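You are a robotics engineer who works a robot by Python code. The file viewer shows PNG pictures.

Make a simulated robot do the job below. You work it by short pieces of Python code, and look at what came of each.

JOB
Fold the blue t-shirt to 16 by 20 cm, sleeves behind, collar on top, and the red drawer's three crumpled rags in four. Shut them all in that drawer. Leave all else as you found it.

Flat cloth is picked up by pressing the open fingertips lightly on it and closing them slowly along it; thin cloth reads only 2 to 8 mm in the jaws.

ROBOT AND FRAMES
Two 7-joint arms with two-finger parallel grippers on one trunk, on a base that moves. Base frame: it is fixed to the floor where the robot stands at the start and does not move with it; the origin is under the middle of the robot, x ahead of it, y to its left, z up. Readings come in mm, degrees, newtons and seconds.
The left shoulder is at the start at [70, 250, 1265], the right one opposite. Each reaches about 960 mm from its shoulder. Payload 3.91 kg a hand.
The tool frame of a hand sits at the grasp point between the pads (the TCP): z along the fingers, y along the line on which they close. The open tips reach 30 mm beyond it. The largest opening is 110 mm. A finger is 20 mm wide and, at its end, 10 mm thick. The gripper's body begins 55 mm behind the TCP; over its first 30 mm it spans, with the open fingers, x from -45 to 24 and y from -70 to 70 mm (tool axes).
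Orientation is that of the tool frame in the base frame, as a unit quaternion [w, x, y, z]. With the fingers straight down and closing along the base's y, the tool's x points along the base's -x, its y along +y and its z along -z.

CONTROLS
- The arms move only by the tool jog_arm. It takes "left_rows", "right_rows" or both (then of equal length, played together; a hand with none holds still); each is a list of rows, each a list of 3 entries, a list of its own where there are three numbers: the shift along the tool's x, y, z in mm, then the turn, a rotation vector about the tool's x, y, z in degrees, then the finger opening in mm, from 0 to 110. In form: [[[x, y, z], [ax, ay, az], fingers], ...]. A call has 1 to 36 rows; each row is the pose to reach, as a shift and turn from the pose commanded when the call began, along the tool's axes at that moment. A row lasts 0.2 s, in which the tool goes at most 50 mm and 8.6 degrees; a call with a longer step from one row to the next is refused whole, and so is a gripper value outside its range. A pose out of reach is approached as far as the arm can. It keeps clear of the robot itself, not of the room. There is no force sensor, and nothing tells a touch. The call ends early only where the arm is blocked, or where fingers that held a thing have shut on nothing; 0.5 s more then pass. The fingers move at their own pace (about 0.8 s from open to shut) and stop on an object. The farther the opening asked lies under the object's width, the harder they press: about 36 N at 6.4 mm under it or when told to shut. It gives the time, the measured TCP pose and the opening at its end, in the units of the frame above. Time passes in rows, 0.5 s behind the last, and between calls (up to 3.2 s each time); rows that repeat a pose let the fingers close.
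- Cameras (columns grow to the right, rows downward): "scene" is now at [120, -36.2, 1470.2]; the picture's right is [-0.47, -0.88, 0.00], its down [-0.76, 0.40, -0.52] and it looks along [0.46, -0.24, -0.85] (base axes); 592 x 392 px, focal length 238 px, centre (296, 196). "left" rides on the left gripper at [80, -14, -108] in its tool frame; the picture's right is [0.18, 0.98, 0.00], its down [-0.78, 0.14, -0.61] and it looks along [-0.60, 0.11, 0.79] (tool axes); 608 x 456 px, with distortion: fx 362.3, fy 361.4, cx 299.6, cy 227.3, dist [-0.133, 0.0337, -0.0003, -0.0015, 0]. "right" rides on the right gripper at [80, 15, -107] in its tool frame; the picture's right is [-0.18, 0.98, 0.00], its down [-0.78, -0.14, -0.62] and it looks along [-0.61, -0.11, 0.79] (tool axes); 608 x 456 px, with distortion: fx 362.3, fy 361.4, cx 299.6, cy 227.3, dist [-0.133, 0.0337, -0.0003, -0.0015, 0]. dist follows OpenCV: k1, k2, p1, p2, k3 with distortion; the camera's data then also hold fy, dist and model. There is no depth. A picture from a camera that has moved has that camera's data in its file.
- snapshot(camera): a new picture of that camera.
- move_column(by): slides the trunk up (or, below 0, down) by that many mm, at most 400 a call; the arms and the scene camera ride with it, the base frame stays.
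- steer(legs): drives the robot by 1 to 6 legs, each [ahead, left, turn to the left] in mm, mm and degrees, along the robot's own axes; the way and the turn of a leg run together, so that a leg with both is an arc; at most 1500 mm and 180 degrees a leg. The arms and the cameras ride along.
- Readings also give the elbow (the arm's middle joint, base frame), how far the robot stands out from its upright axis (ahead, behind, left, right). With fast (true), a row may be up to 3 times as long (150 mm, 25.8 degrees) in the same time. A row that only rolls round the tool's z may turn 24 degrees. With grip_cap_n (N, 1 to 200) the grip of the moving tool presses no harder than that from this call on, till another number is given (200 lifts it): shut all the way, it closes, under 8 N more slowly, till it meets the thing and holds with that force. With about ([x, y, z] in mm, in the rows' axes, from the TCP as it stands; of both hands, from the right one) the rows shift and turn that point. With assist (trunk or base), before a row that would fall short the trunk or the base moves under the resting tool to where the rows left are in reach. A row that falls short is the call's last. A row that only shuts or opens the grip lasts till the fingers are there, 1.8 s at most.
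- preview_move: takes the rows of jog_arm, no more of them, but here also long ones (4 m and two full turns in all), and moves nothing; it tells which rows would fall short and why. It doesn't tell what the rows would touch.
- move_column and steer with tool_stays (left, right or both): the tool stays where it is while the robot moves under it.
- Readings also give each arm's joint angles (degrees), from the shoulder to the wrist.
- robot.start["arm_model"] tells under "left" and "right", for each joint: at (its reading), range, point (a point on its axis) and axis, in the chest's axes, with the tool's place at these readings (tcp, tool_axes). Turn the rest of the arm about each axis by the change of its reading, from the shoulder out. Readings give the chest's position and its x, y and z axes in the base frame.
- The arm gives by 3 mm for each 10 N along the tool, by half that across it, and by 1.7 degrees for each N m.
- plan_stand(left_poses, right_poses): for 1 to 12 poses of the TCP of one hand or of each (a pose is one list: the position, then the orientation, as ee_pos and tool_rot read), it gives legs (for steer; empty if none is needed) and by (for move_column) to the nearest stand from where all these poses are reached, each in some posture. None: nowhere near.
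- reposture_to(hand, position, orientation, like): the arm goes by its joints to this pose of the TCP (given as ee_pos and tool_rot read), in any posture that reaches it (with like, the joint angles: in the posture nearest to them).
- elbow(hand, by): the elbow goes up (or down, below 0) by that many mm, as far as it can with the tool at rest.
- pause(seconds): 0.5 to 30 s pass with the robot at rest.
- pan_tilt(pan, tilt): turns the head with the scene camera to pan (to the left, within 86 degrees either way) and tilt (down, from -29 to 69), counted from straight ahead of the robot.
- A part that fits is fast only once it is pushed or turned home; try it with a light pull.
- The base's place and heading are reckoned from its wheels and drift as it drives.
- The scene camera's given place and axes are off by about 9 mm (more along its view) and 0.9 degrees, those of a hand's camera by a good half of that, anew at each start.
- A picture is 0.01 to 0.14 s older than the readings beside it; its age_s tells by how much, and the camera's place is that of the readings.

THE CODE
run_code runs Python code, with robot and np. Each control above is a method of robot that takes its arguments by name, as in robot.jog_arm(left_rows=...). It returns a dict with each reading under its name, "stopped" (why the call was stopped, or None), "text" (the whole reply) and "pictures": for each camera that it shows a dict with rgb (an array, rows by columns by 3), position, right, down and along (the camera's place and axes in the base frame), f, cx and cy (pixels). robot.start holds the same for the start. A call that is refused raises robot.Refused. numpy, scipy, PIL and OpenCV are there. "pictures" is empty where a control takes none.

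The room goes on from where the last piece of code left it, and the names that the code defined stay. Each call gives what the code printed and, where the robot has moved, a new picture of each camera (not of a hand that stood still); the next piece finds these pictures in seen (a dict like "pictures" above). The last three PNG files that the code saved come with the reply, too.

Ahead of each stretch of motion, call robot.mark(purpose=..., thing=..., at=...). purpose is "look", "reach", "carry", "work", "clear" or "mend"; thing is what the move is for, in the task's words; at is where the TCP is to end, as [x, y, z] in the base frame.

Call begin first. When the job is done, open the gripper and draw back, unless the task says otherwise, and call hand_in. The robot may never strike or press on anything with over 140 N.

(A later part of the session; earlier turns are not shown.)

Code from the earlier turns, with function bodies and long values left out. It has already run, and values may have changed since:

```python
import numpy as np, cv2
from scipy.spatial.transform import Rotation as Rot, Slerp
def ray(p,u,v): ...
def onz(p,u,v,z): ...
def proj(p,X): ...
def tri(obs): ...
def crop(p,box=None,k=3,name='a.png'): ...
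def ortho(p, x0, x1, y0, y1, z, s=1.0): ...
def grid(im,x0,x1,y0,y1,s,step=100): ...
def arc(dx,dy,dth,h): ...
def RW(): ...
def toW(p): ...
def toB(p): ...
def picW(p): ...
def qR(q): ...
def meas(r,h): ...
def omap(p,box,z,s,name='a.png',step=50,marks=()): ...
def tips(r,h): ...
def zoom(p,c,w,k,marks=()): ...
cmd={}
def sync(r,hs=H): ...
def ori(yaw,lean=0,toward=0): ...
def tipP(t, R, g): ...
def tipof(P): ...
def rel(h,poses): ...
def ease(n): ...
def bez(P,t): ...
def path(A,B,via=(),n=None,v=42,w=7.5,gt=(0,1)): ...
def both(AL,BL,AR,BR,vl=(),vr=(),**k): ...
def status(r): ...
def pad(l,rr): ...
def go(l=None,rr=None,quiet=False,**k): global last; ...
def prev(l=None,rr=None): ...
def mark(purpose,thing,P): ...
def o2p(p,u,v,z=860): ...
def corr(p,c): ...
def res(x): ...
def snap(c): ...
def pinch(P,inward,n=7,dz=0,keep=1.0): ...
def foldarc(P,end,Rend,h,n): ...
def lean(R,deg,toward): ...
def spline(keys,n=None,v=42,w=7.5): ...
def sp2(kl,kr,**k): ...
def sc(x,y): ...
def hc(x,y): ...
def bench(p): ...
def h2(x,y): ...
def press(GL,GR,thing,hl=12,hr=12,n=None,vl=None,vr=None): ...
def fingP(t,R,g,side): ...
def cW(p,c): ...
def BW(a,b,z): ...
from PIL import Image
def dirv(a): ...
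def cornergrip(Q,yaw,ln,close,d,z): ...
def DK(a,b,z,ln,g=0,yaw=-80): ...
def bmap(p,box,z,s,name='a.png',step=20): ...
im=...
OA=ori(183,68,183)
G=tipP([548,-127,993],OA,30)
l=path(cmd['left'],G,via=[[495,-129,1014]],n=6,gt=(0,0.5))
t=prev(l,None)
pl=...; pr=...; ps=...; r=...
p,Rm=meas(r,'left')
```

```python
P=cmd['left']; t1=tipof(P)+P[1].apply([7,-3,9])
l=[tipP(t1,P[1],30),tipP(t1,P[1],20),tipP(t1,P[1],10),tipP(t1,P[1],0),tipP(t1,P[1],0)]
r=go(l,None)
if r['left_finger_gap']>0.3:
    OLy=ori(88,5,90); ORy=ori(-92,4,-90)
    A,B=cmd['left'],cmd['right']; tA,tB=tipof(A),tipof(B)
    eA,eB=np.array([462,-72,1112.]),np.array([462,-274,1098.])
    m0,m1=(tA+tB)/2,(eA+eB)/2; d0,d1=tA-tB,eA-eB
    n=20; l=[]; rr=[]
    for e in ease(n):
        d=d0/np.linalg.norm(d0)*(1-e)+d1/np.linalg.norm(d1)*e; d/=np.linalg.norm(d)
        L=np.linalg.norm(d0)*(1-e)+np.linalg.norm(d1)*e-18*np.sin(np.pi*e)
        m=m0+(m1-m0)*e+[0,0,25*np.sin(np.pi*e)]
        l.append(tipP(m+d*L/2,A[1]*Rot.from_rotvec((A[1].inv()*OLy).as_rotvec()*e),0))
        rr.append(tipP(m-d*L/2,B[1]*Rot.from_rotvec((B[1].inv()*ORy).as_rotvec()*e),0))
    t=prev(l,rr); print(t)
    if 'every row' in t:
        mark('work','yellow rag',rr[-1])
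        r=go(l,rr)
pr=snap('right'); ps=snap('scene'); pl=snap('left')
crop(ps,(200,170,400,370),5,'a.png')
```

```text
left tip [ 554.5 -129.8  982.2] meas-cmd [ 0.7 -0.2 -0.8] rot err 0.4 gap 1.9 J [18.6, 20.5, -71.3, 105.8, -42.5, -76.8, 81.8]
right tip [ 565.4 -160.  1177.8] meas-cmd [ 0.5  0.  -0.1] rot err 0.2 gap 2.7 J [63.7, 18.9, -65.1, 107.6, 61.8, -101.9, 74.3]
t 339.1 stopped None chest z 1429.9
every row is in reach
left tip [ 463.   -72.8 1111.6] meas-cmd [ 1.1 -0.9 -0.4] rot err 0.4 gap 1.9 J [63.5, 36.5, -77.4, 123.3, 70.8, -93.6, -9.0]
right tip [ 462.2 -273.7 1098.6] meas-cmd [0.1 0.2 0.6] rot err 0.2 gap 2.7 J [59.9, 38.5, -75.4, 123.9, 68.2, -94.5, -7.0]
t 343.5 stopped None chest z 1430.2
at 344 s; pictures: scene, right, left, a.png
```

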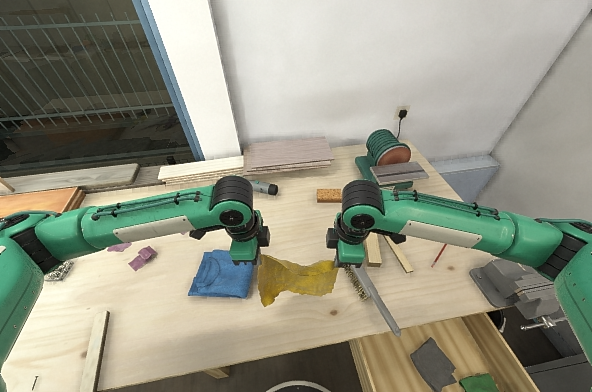

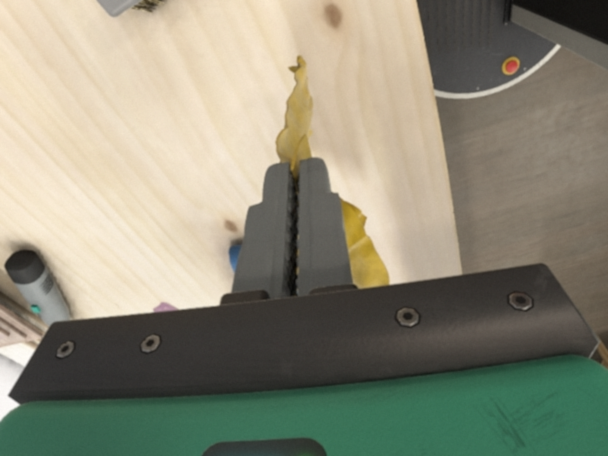

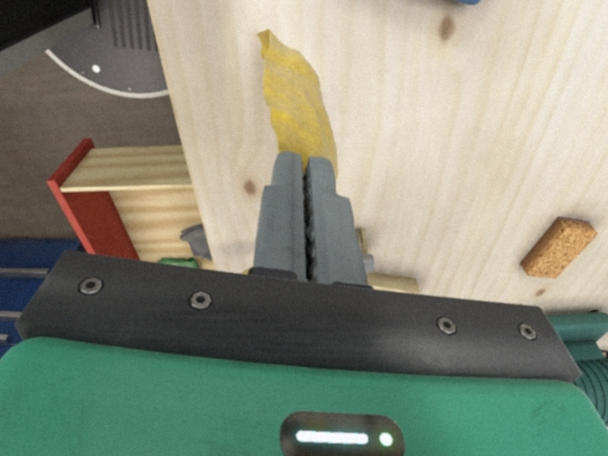

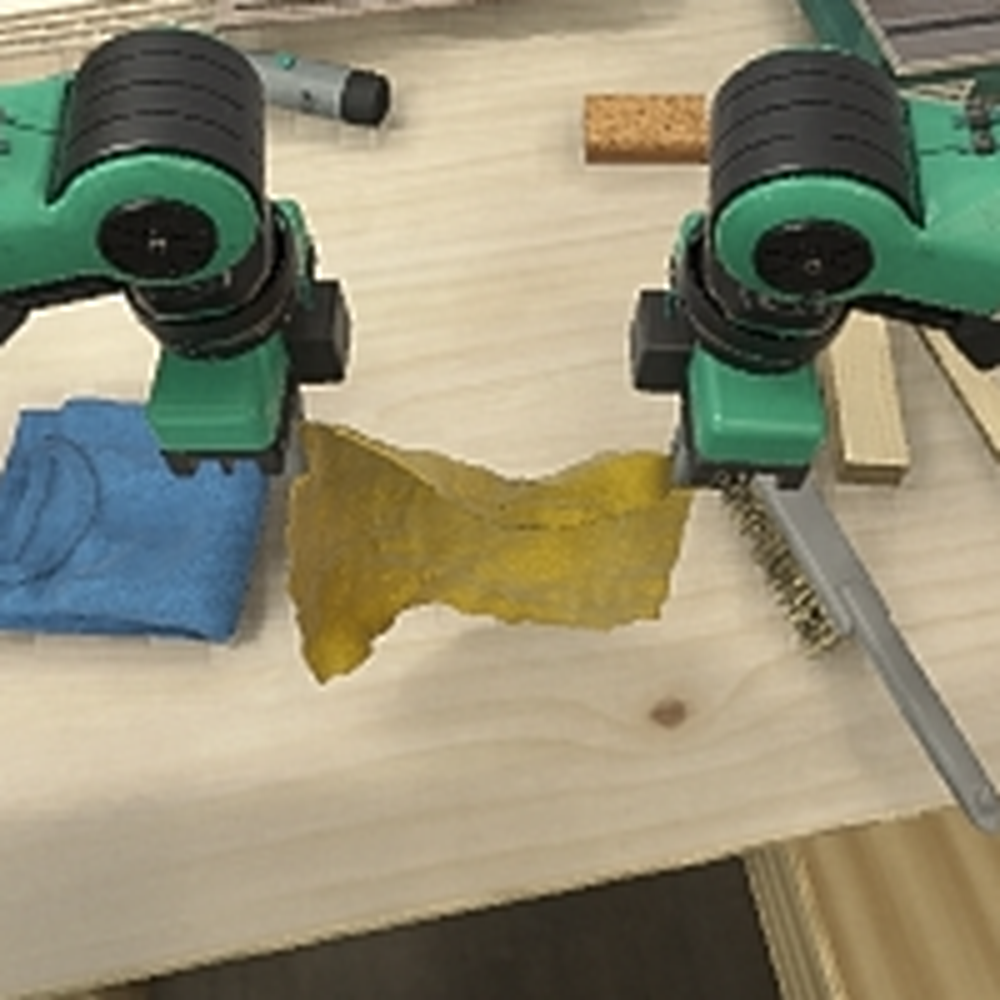

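```python
vL,vR=-67,-279
kl=[cmd['left']]+[tipP([u,vL,z+12],OLy,0) for u,z in [(478,1060),(545,998),(620,946)]]
kr=[cmd['right']]+[tipP([u,vR,z],ORy,0) for u,z in [(478,1060),(545,998),(620,946)]]
l,rr=sp2(kl,kr,v=26)
t=prev(l,rr); print(t,len(l))
if 'every row' in t:
    mark('work','yellow rag',kr[-1])
    r=go(l,rr)
    ps=snap('scene'); pl=snap('left'); pr=snap('right')
    omap(ps,(400,720,-340,-20),853,3,'a.png',step=20)
    omap(pl,(400,720,-340,-20),853,3,'b.png',step=20)
    omap(pr,(400,720,-340,-20),853,3,'c.png',step=20)
```

```text
every row is in reach 11
left tip [620.6 -67.1 957.3] meas-cmd [ 0.6 -0.2 -0.7] rot err 0.2 gap 1.9 J [58.4, 27.3, -81.4, 85.4, 65.0, -77.4, -34.5]
right tip [ 619.4 -278.8  946.3] meas-cmd [-0.7  0.2  0.3] rot err 0.1 gap 2.7 J [56.1, 28.4, -79.3, 85.3, 63.0, -78.0, -31.9]
t 347.6 stopped None chest z 1430.6
at 348 s; pictures: scene, right, left, a.png, b.png, c.png
```

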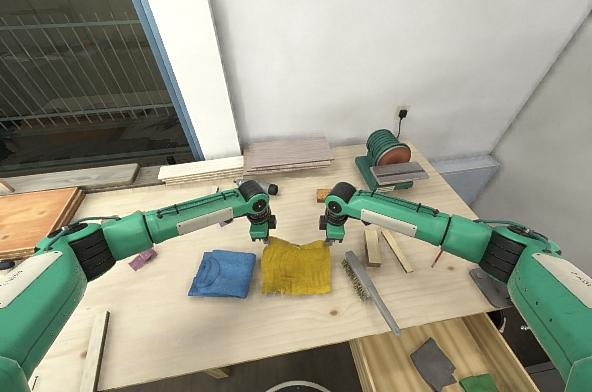

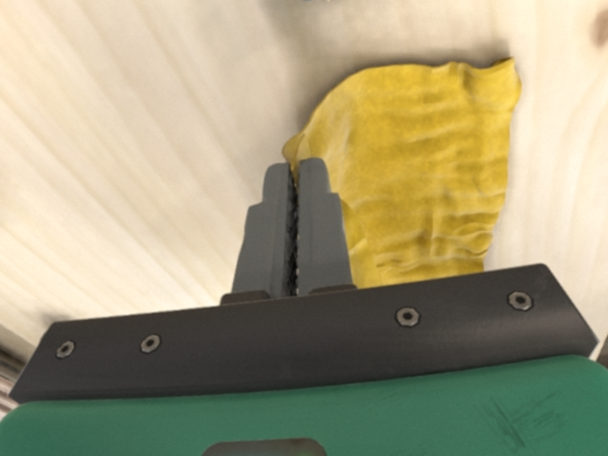

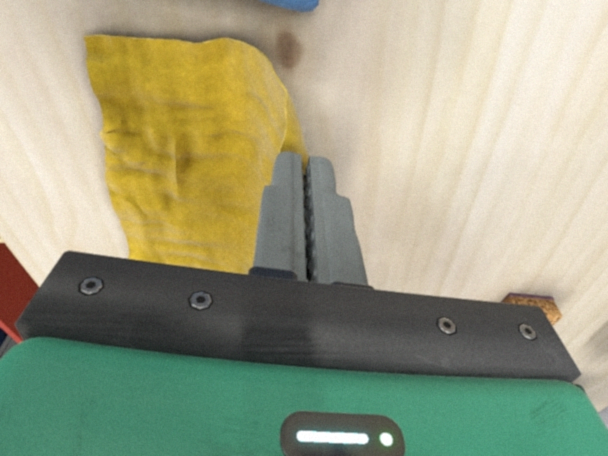

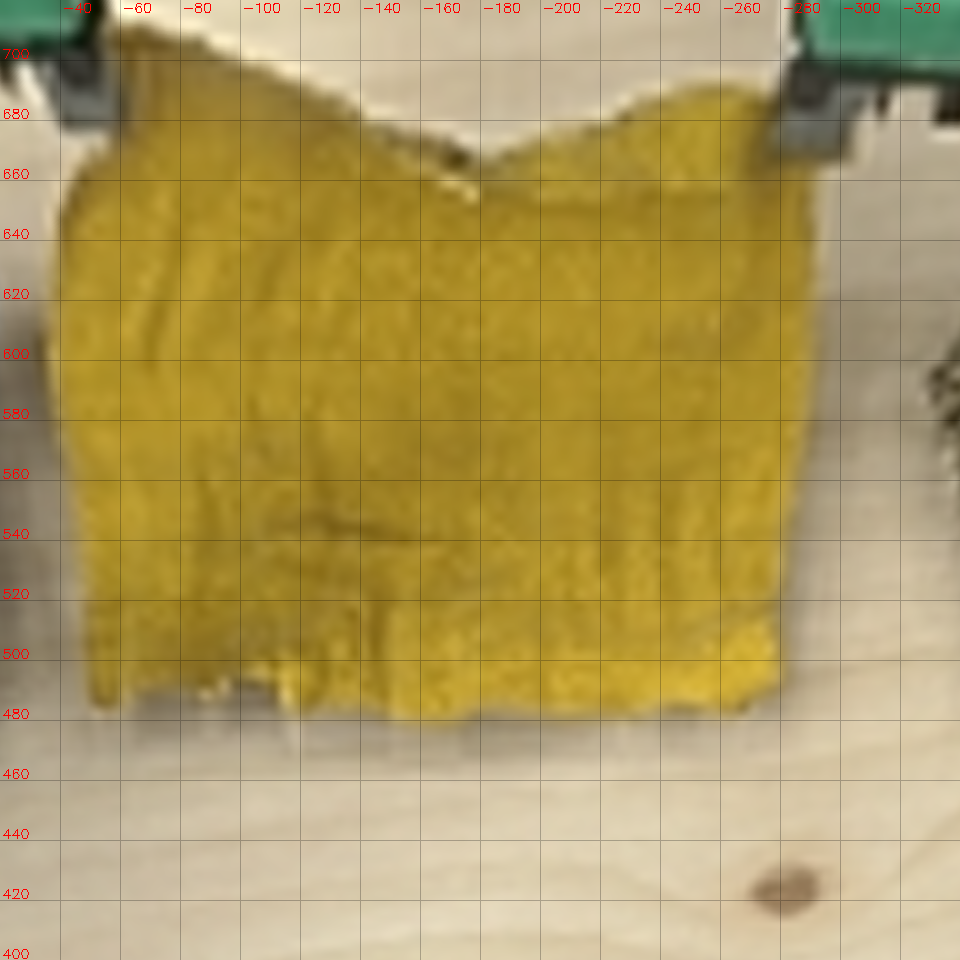

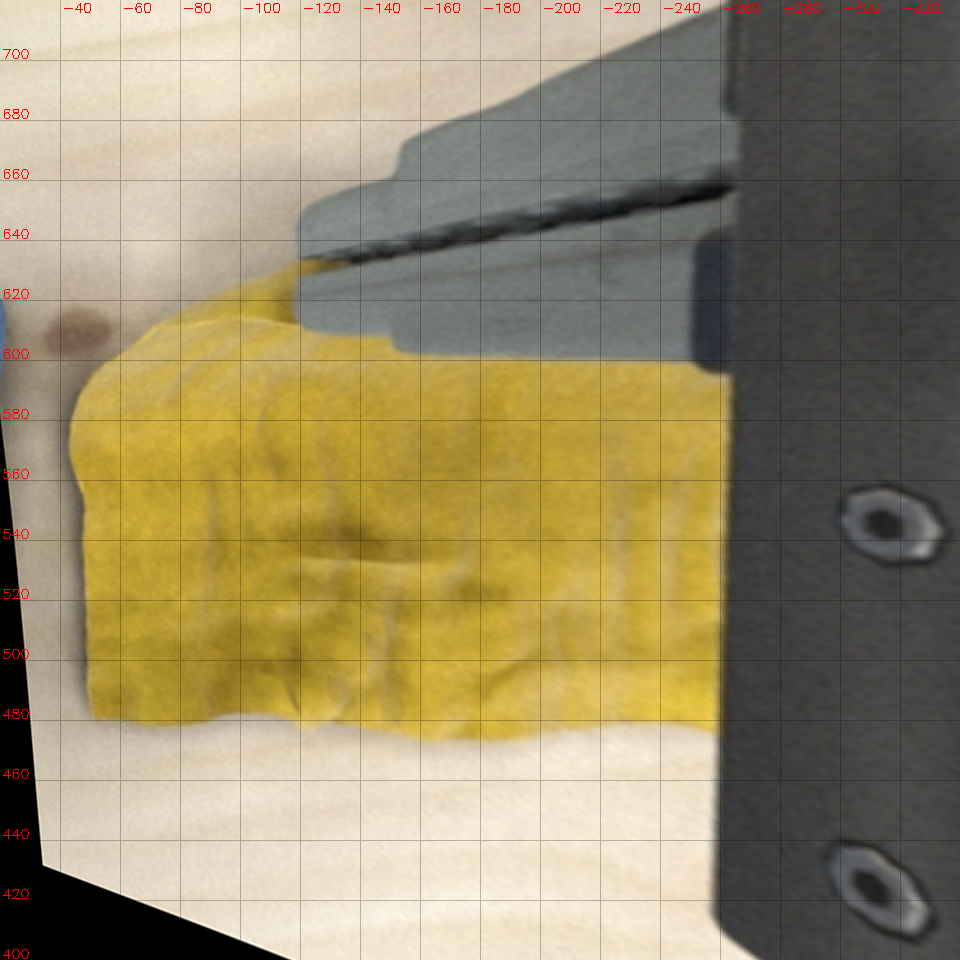

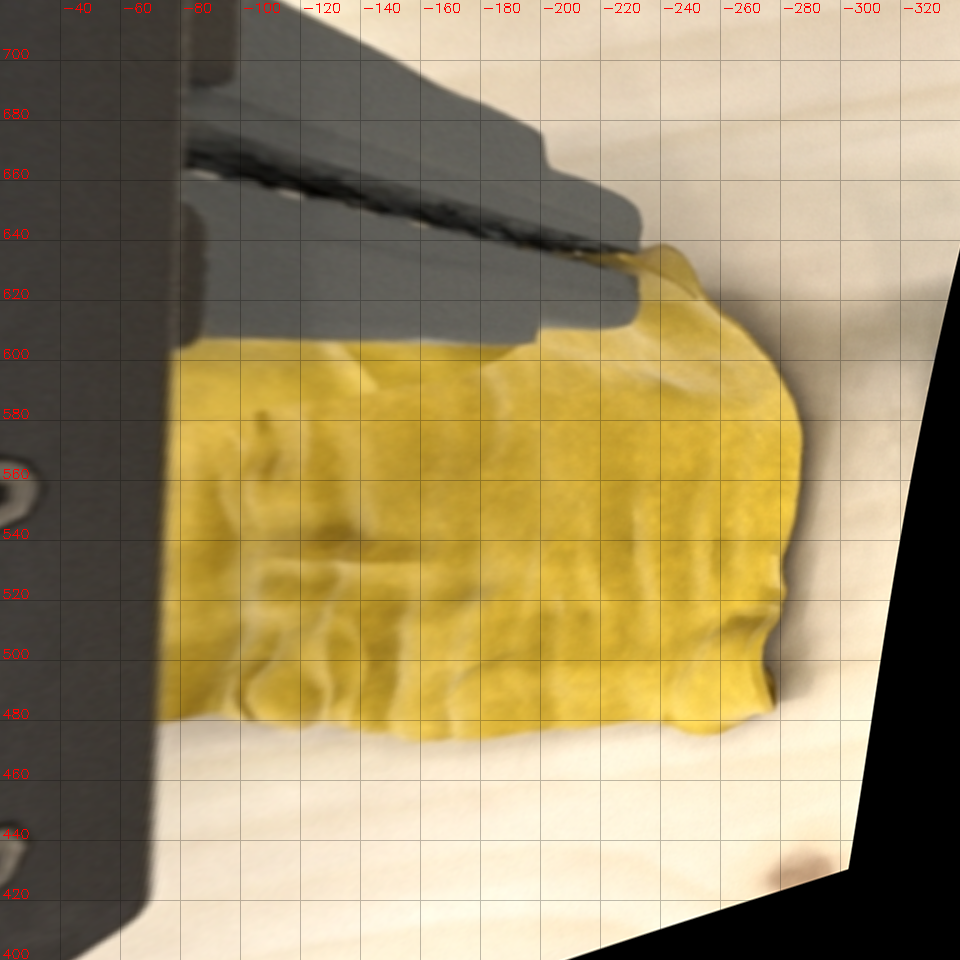

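```python
kl=[cmd['left'],tipP([572,-61,935],ori(88,12,160),0),tipP([525,-58,895],ori(88,26,175),0),tipP([501,-58,866],ori(88,36,178),0)]
kr=[cmd['right'],tipP([580,-278,925],ori(-92,4,-120),0),tipP([538,-275,888],ori(-91,2,-150),0),tipP([517,-275,860],ori(-90),0)]
l,rr=sp2(kl,kr,v=22,w=6)
t=prev(l,rr); print(t,len(l))
if 'every row' in t:
    mark('work','yellow rag',kr[-1])
    r=go(l,rr)
    ps=snap('scene'); pl=snap('left'); pr=snap('right')
    omap(ps,(420,660,-340,-20),857,3,'a.png',step=20)
    omap(pl,(420,660,-340,-20),855,3,'b.png',step=20)
    omap(pr,(420,660,-340,-20),855,3,'c.png',step=20)
```

```text
every row is in reach 9
left tip [500.6 -57.7 864.9] meas-cmd [-0.4  0.3 -1.1] rot err 0.2 gap 1.9 J [38.9, 34.1, -94.5, 106.6, 0.2, -71.2, 1.9]
right tip [ 516.7 -275.6  861.3] meas-cmd [-0.3 -0.7  1.3] rot err 0.3 gap 2.7 J [47.6, 29.8, -86.4, 92.6, 51.8, -74.7, -23.0]
t 349.8 stopped None chest z 1430.4
at 350 s; pictures: scene, right, left, a.png, b.png, c.png
```

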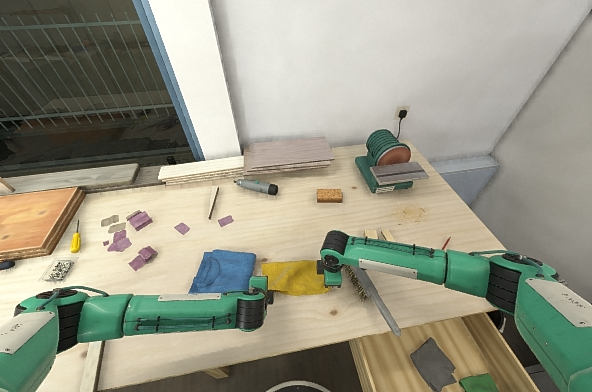

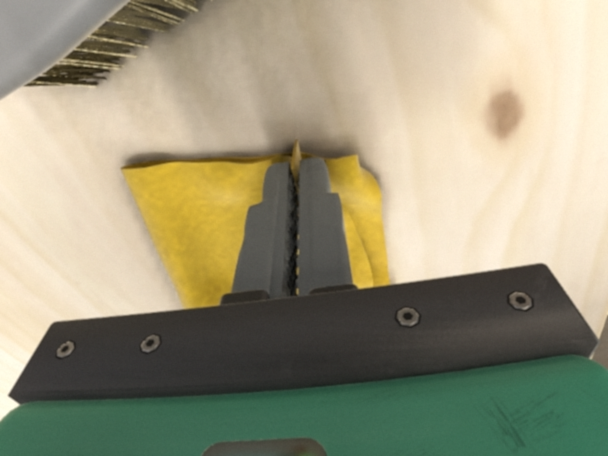

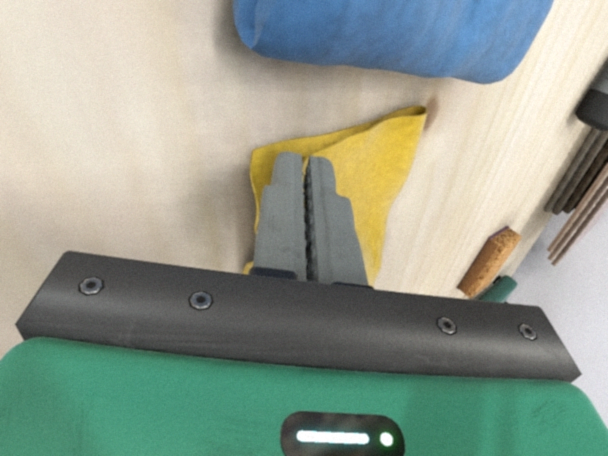

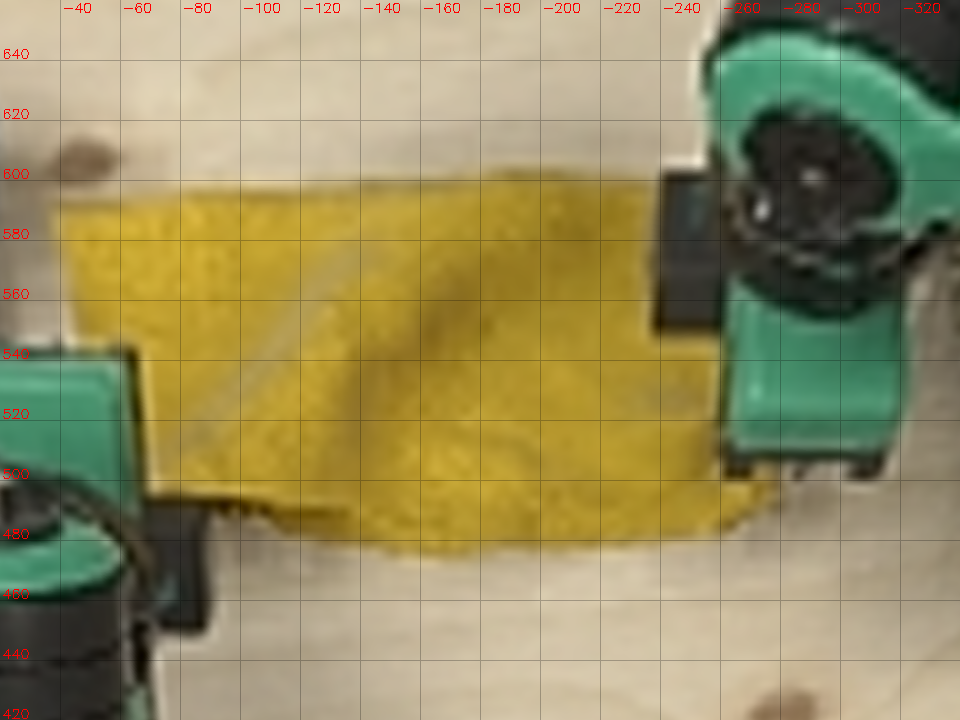

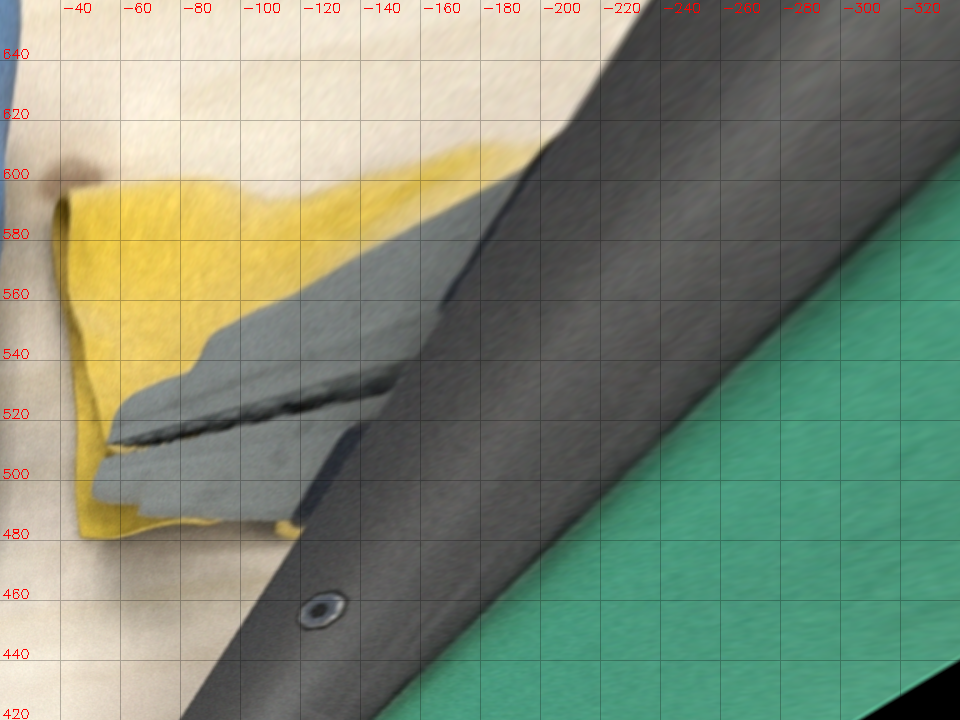

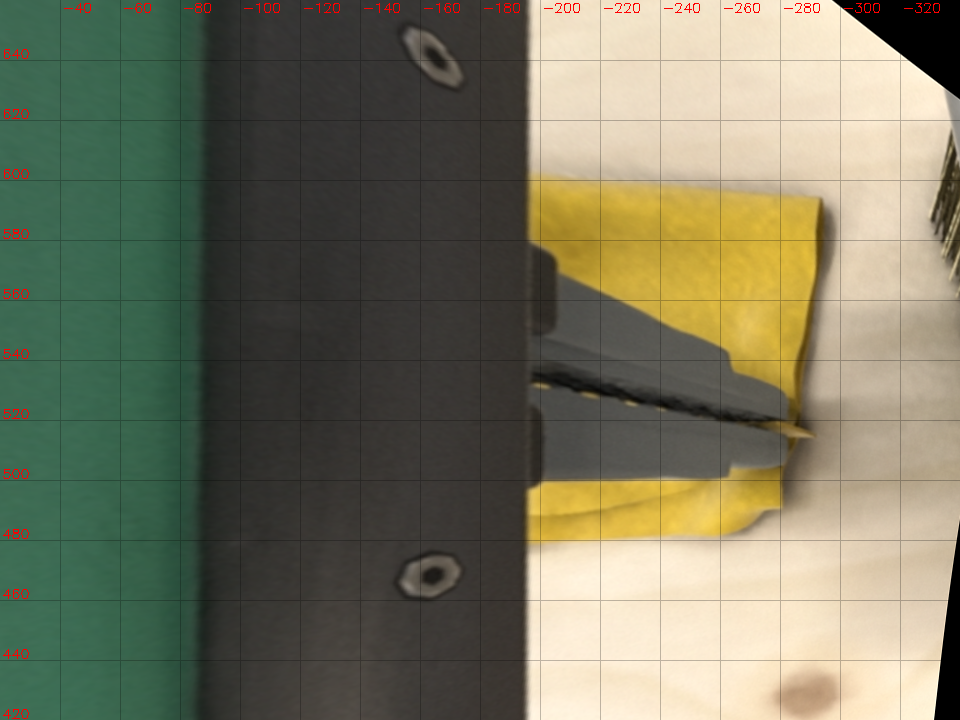

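```python
PL,PR=cmd['left'],cmd['right']
tl,tr=tipof(PL),tipof(PR); ax=PL[1].apply([0,0,1.])
rr=[tipP([517,-275,853],PR[1],0),tipP([517,-275,849],PR[1],0)]+[tipP([517-g/2,-275,849],PR[1],g) for g in (12,20,28)]+[tipP([503,-275,856],PR[1],28)]
l=[PL,tipP(tl+[0,0,2],PL[1],13),tipP(tl+[-8,0,3],PL[1],16),tipP(tl+[-20,0,6],PL[1],16),tipP(tl+[-34,0,12],PL[1],16),tipP(tl+[-46,0,24],PL[1],16)]
BL=tipP([490,10,985],ori(84,15,100),40)
BR=tipP([535,-165,915],ori(-180),52)
l2,r2=both(l[-1],BL,rr[-1],BR,vl=[tl+[-70,10,80]],vr=[[503,-275,930]],w=8)
l+=l2; rr+=r2
t=prev(l,rr); print(t,len(l))
if 'every row' in t:
    mark('clear','yellow rag',BR)
    r=go(l,rr)
    ps=snap('scene'); pl=snap('left'); pr=snap('right')
    omap(ps,(420,660,-340,-20),857,3,'a.png',step=20)
    omap(pl,(420,660,-340,-20),855,3,'b.png',step=20)
    omap(pr,(420,660,-340,-20),855,3,'c.png',step=20)
```

```text
every row is in reach 21
left tip [490.2  10.4 984.6] meas-cmd [ 0.2  0.3 -0.4] rot err 0.2 gap 41.0 J [56.0, 51.7, -86.6, 115.3, 64.4, -64.0, -31.2]
right tip [ 535.  -165.1  914.8] meas-cmd [ 0.1 -0.1 -0.2] rot err 0.2 gap 51.7 J [40.3, 13.7, -68.4, 88.0, 41.9, -92.5, 63.7]
t 355.2 stopped None chest z 1430.8
at 355 s; pictures: scene, right, left, a.png, b.png, c.png
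```

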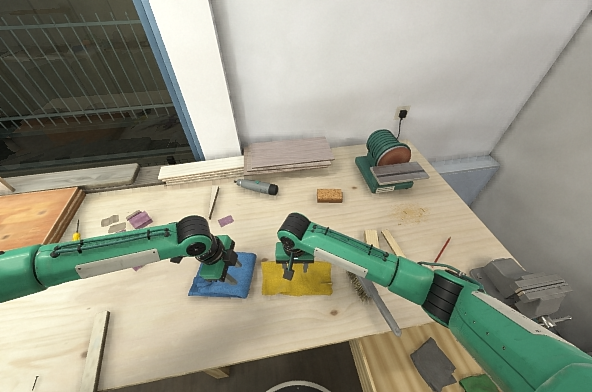

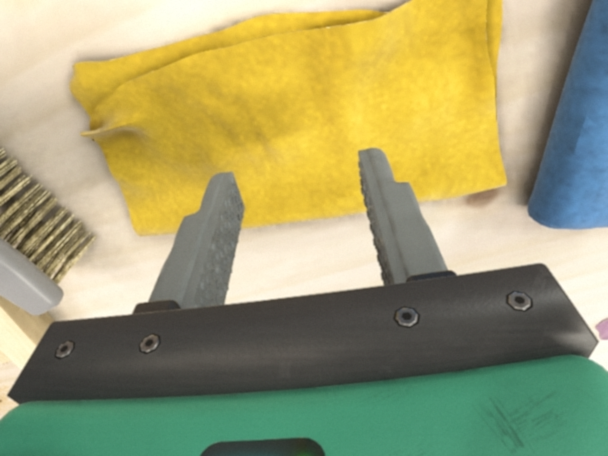

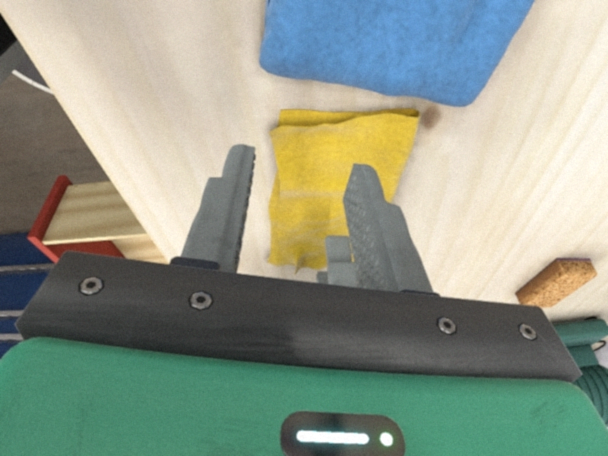

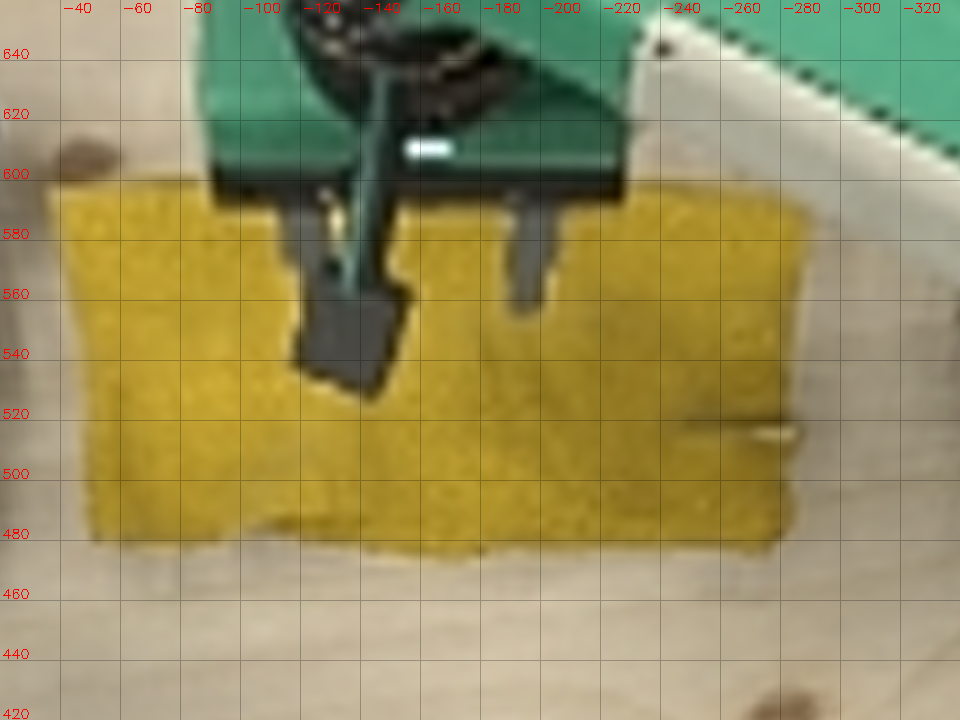

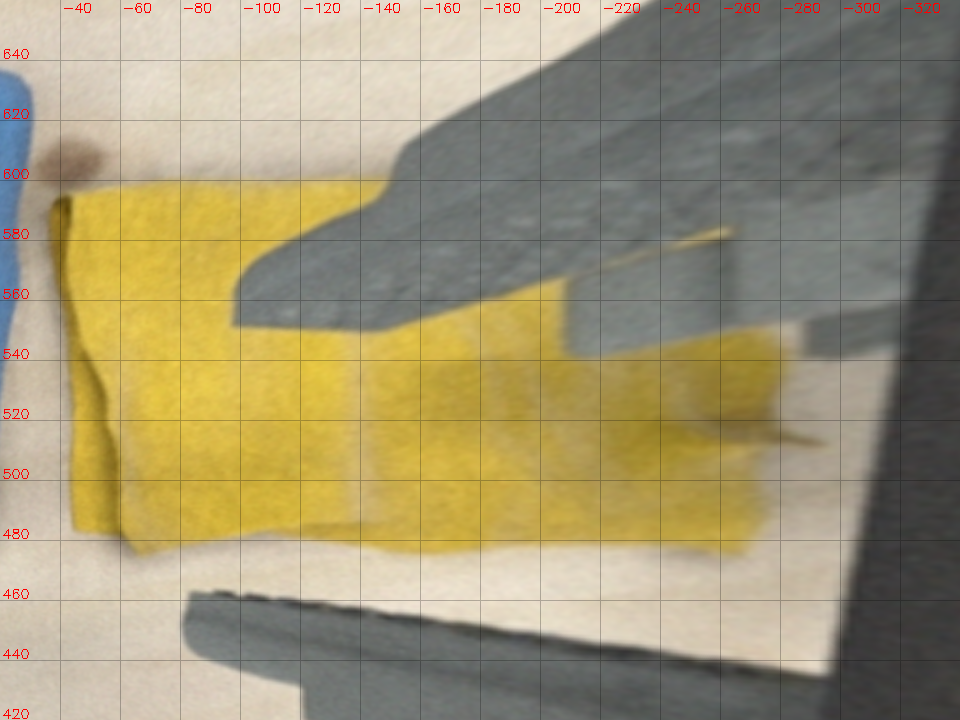

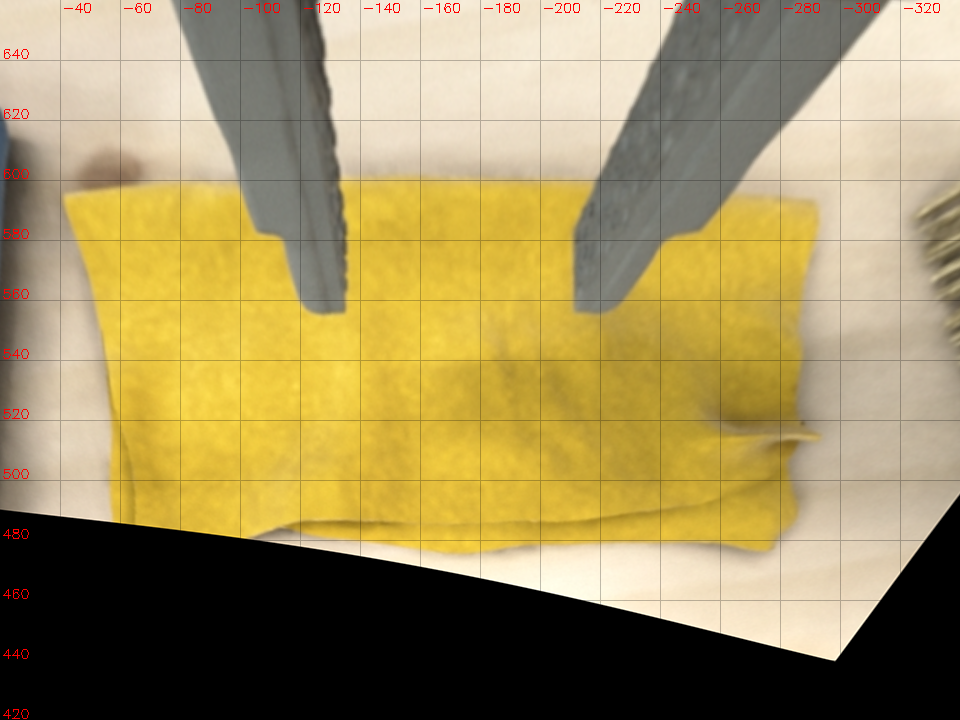

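```python
GR=tipP([536,-168,846.3],ori(-180),52); AR=tipP([536,-168,862],ori(-180),52)
rr=path(cmd['right'],AR,n=3)+path(AR,GR,n=2)+[GR]
rr+=pinch(GR,[0,0],n=11)
t=prev(None,rr); print(t)
if 'every row' in t:
    mark('reach','yellow rag',GR)
    r=go(None,rr)
    pl=snap('left'); pr=snap('right')
    omap(pr,(420,660,-340,-20),853,3,'c.png',step=20); crop(pr,(120,0,480,300),2.7,'b.png')
```

```text
every row is in reach
left tip [489.8  10.3 984.7] meas-cmd [-0.1  0.2 -0.3] rot err 0.2 gap 41.0 J [56.0, 51.6, -86.6, 115.2, 64.4, -64.0, -31.3]
right tip [ 536.1 -167.6  850. ] meas-cmd [0.2 0.5 3.7] rot err 0.3 gap 8.0 J [37.3, 12.1, -69.9, 79.4, 38.9, -84.9, 60.1]
t 359.3 stopped None chest z 1430.9
at 359 s; pictures: scene, right, c.png, b.png
```

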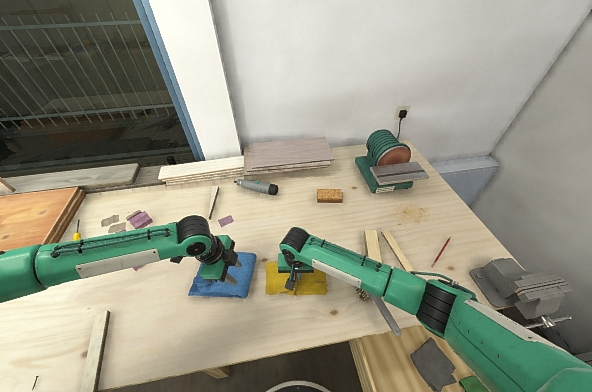

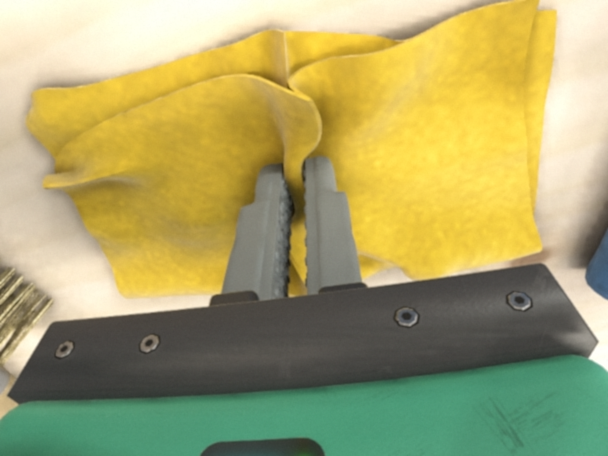

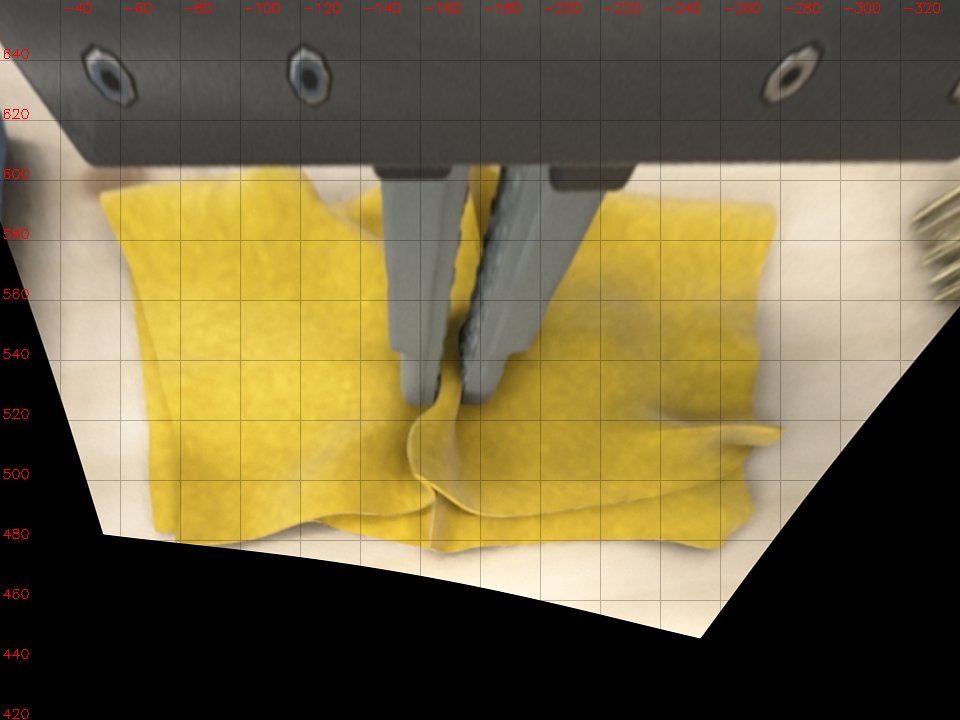

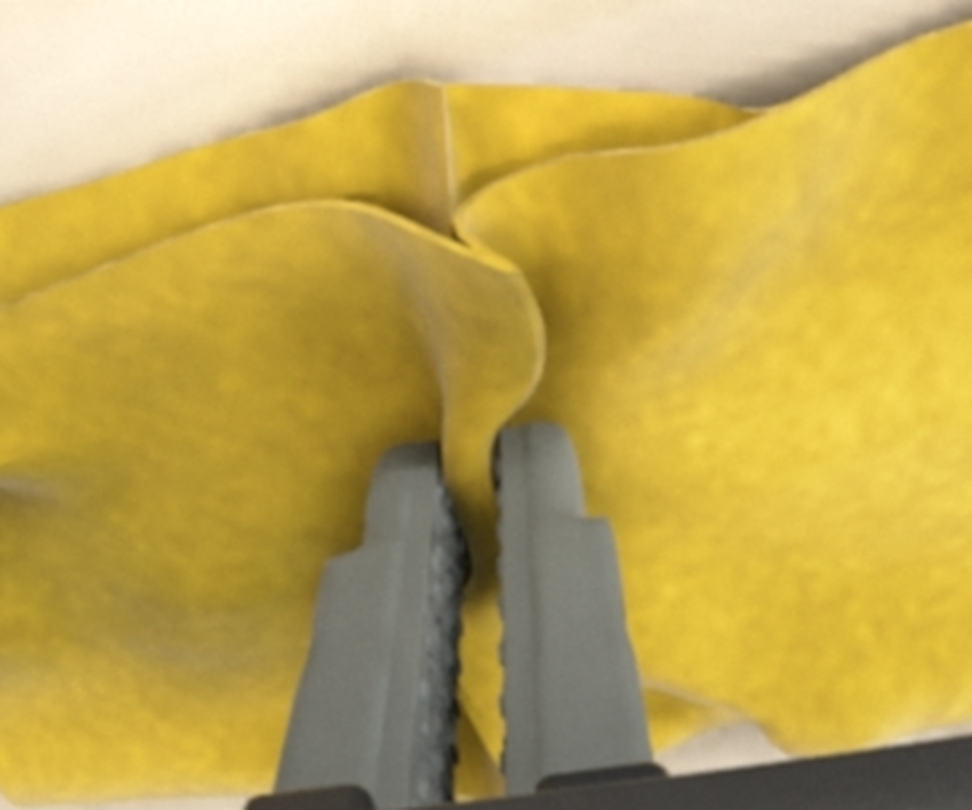

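```python
BR=tipP([536,-168,885],ori(-180),0)
mark('work','yellow rag',BR)
r=go(None,path(cmd['right'],BR,n=4))
pl=snap('left'); pr=snap('right')
crop(pl,(220,80,460,300),4,'a.png'); crop(pr,(40,0,560,320),2,'b.png')
```

```text
left tip [490.2  10.5 984.7] meas-cmd [ 0.2  0.4 -0.3] rot err 0.2 gap 41.0 J [56.1, 51.7, -86.6, 115.4, 64.5, -64.0, -31.2]
right tip [ 535.3 -168.4  886. ] meas-cmd [-0.6 -0.3  1. ] rot err 0.3 gap 3.4 J [39.1, 13.6, -69.5, 84.9, 40.8, -89.1, 62.3]
t 360.5 stopped None chest z 1430.0
at 361 s; pictures: scene, right, a.png, b.png
```

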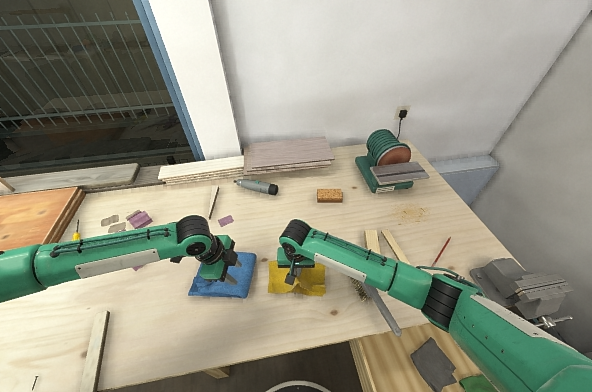

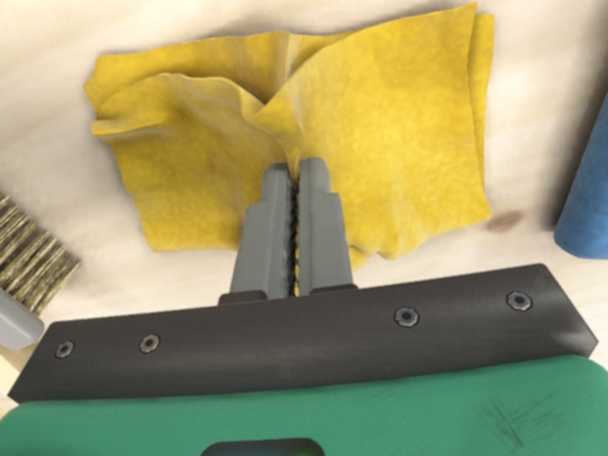

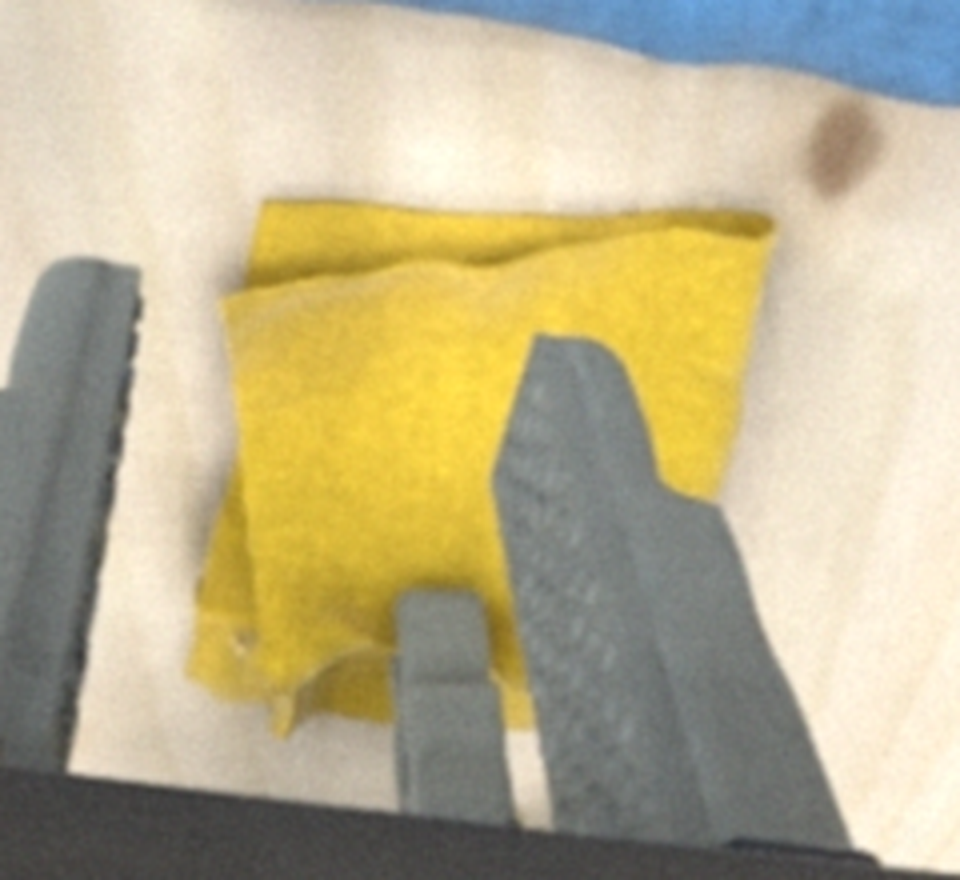

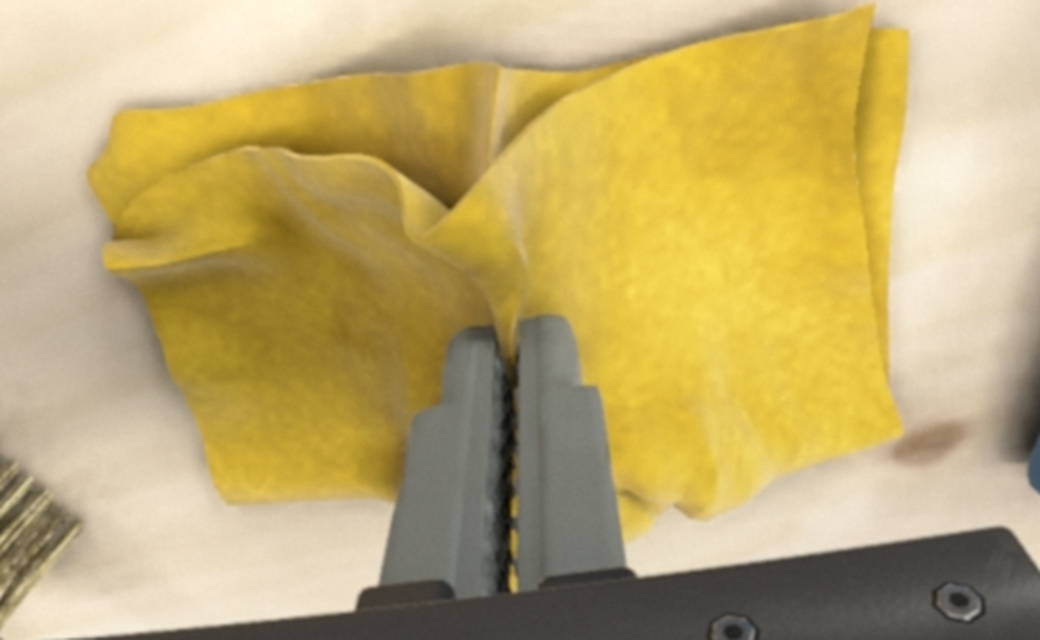

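```python
BR=tipP([536,-168,922],ori(-180),0)
r=go(None,path(cmd['right'],BR,n=3))
pl=snap('left'); pr=snap('right')
crop(pl,(220,80,460,300),4,'a.png'); crop(pr,(100,0,500,300),2.5,'b.png')
```

```text
left tip [490.1  10.3 984.6] meas-cmd [ 0.1  0.2 -0.4] rot err 0.2 gap 41.0 J [56.0, 51.7, -86.6, 115.4, 64.5, -64.0, -31.2]
right tip [ 535.5 -168.5  922.5] meas-cmd [-0.4 -0.4  0.5] rot err 0.3 gap 3.4 J [40.5, 14.2, -67.9, 89.2, 42.3, -93.6, 63.6]
t 361.5 stopped None chest z 1430.0
at 362 s; pictures: scene, right, a.png, b.png
```

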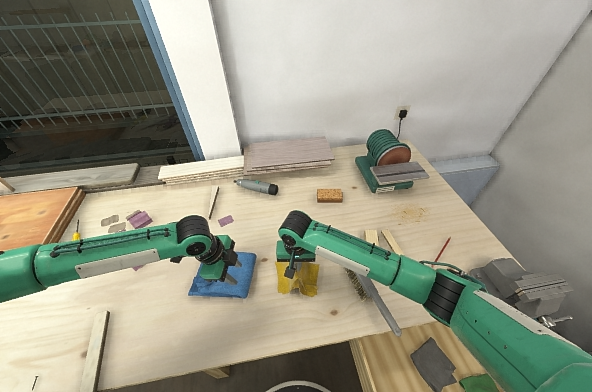

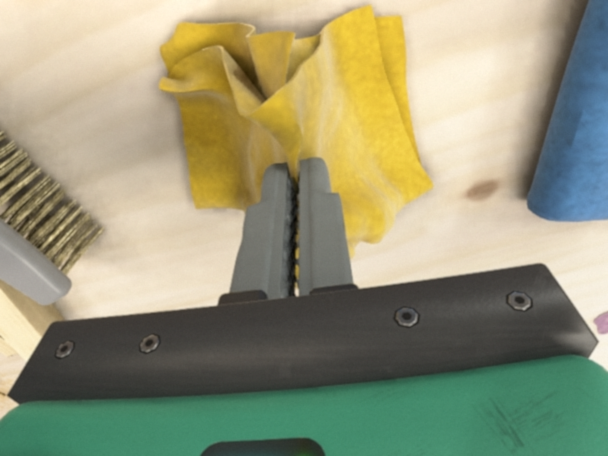

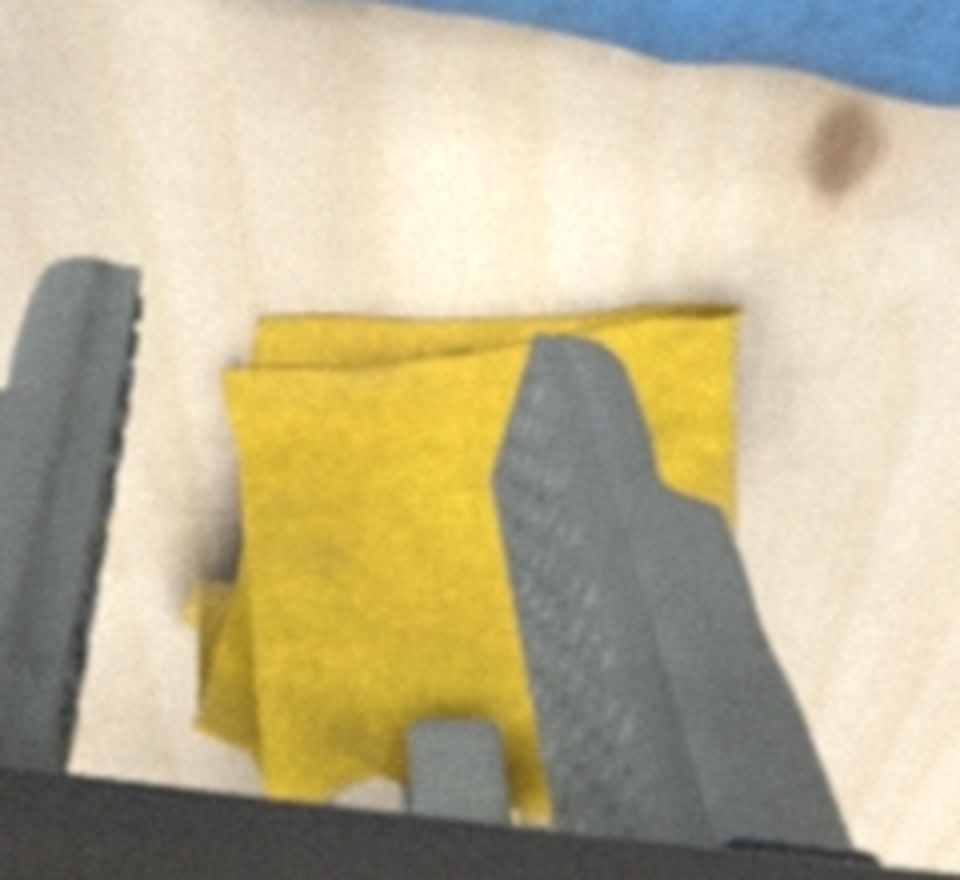

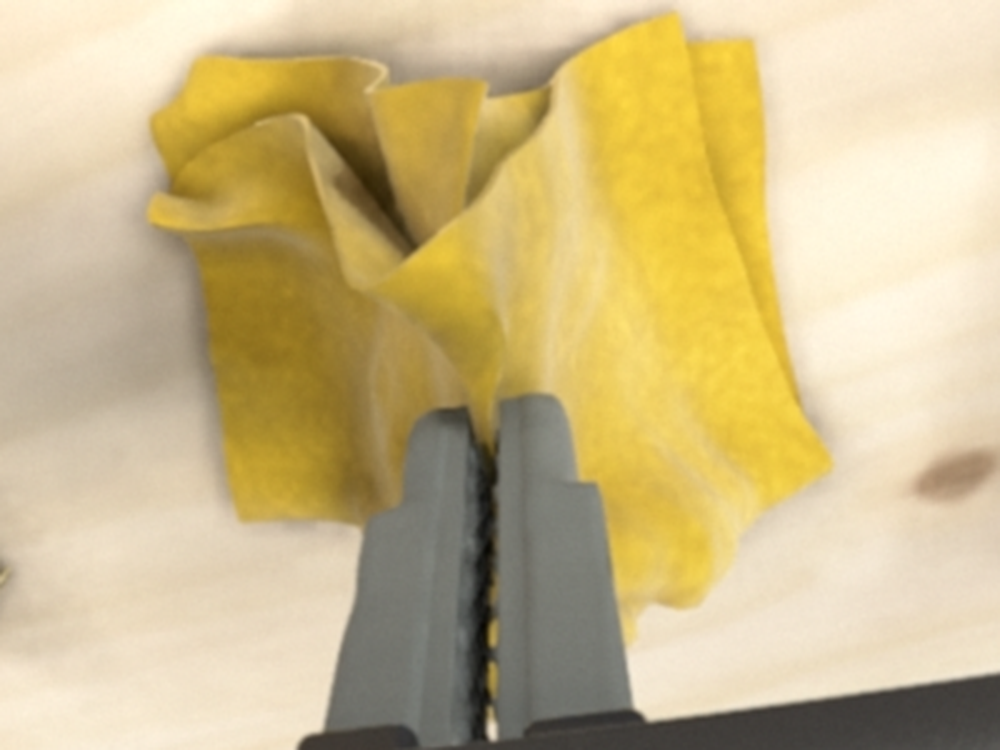

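```python
BR=tipP([490,-185,1003],ori(-177),0)
rr=path(cmd['right'],BR,via=[[536,-168,1000]],v=25)
print(prev(None,rr))
r=go(None,rr)
pl=snap('left'); pr=snap('right'); ps=snap('scene')
crop(pl,(200,80,460,300),4,'a.png'); crop(pr,(150,0,450,260),3,'b.png'); crop(ps,(230,200,370,320),7,'c.png')
```

```text
every row is in reach
left tip [490.1  10.3 984.7] meas-cmd [ 0.2  0.2 -0.3] rot err 0.2 gap 41.0 J [56.1, 51.7, -86.6, 115.4, 64.5, -64.1, -31.2]
right tip [ 490.6 -185.2 1003.7] meas-cmd [ 0.6 -0.1  0.7] rot err 0.4 gap 3.4 J [41.8, 18.5, -66.0, 105.8, 46.4, -104.2, 68.9]
t 363.2 stopped None chest z 1429.5
at 363 s; pictures: scene, right, a.png, b.png, c.png
```

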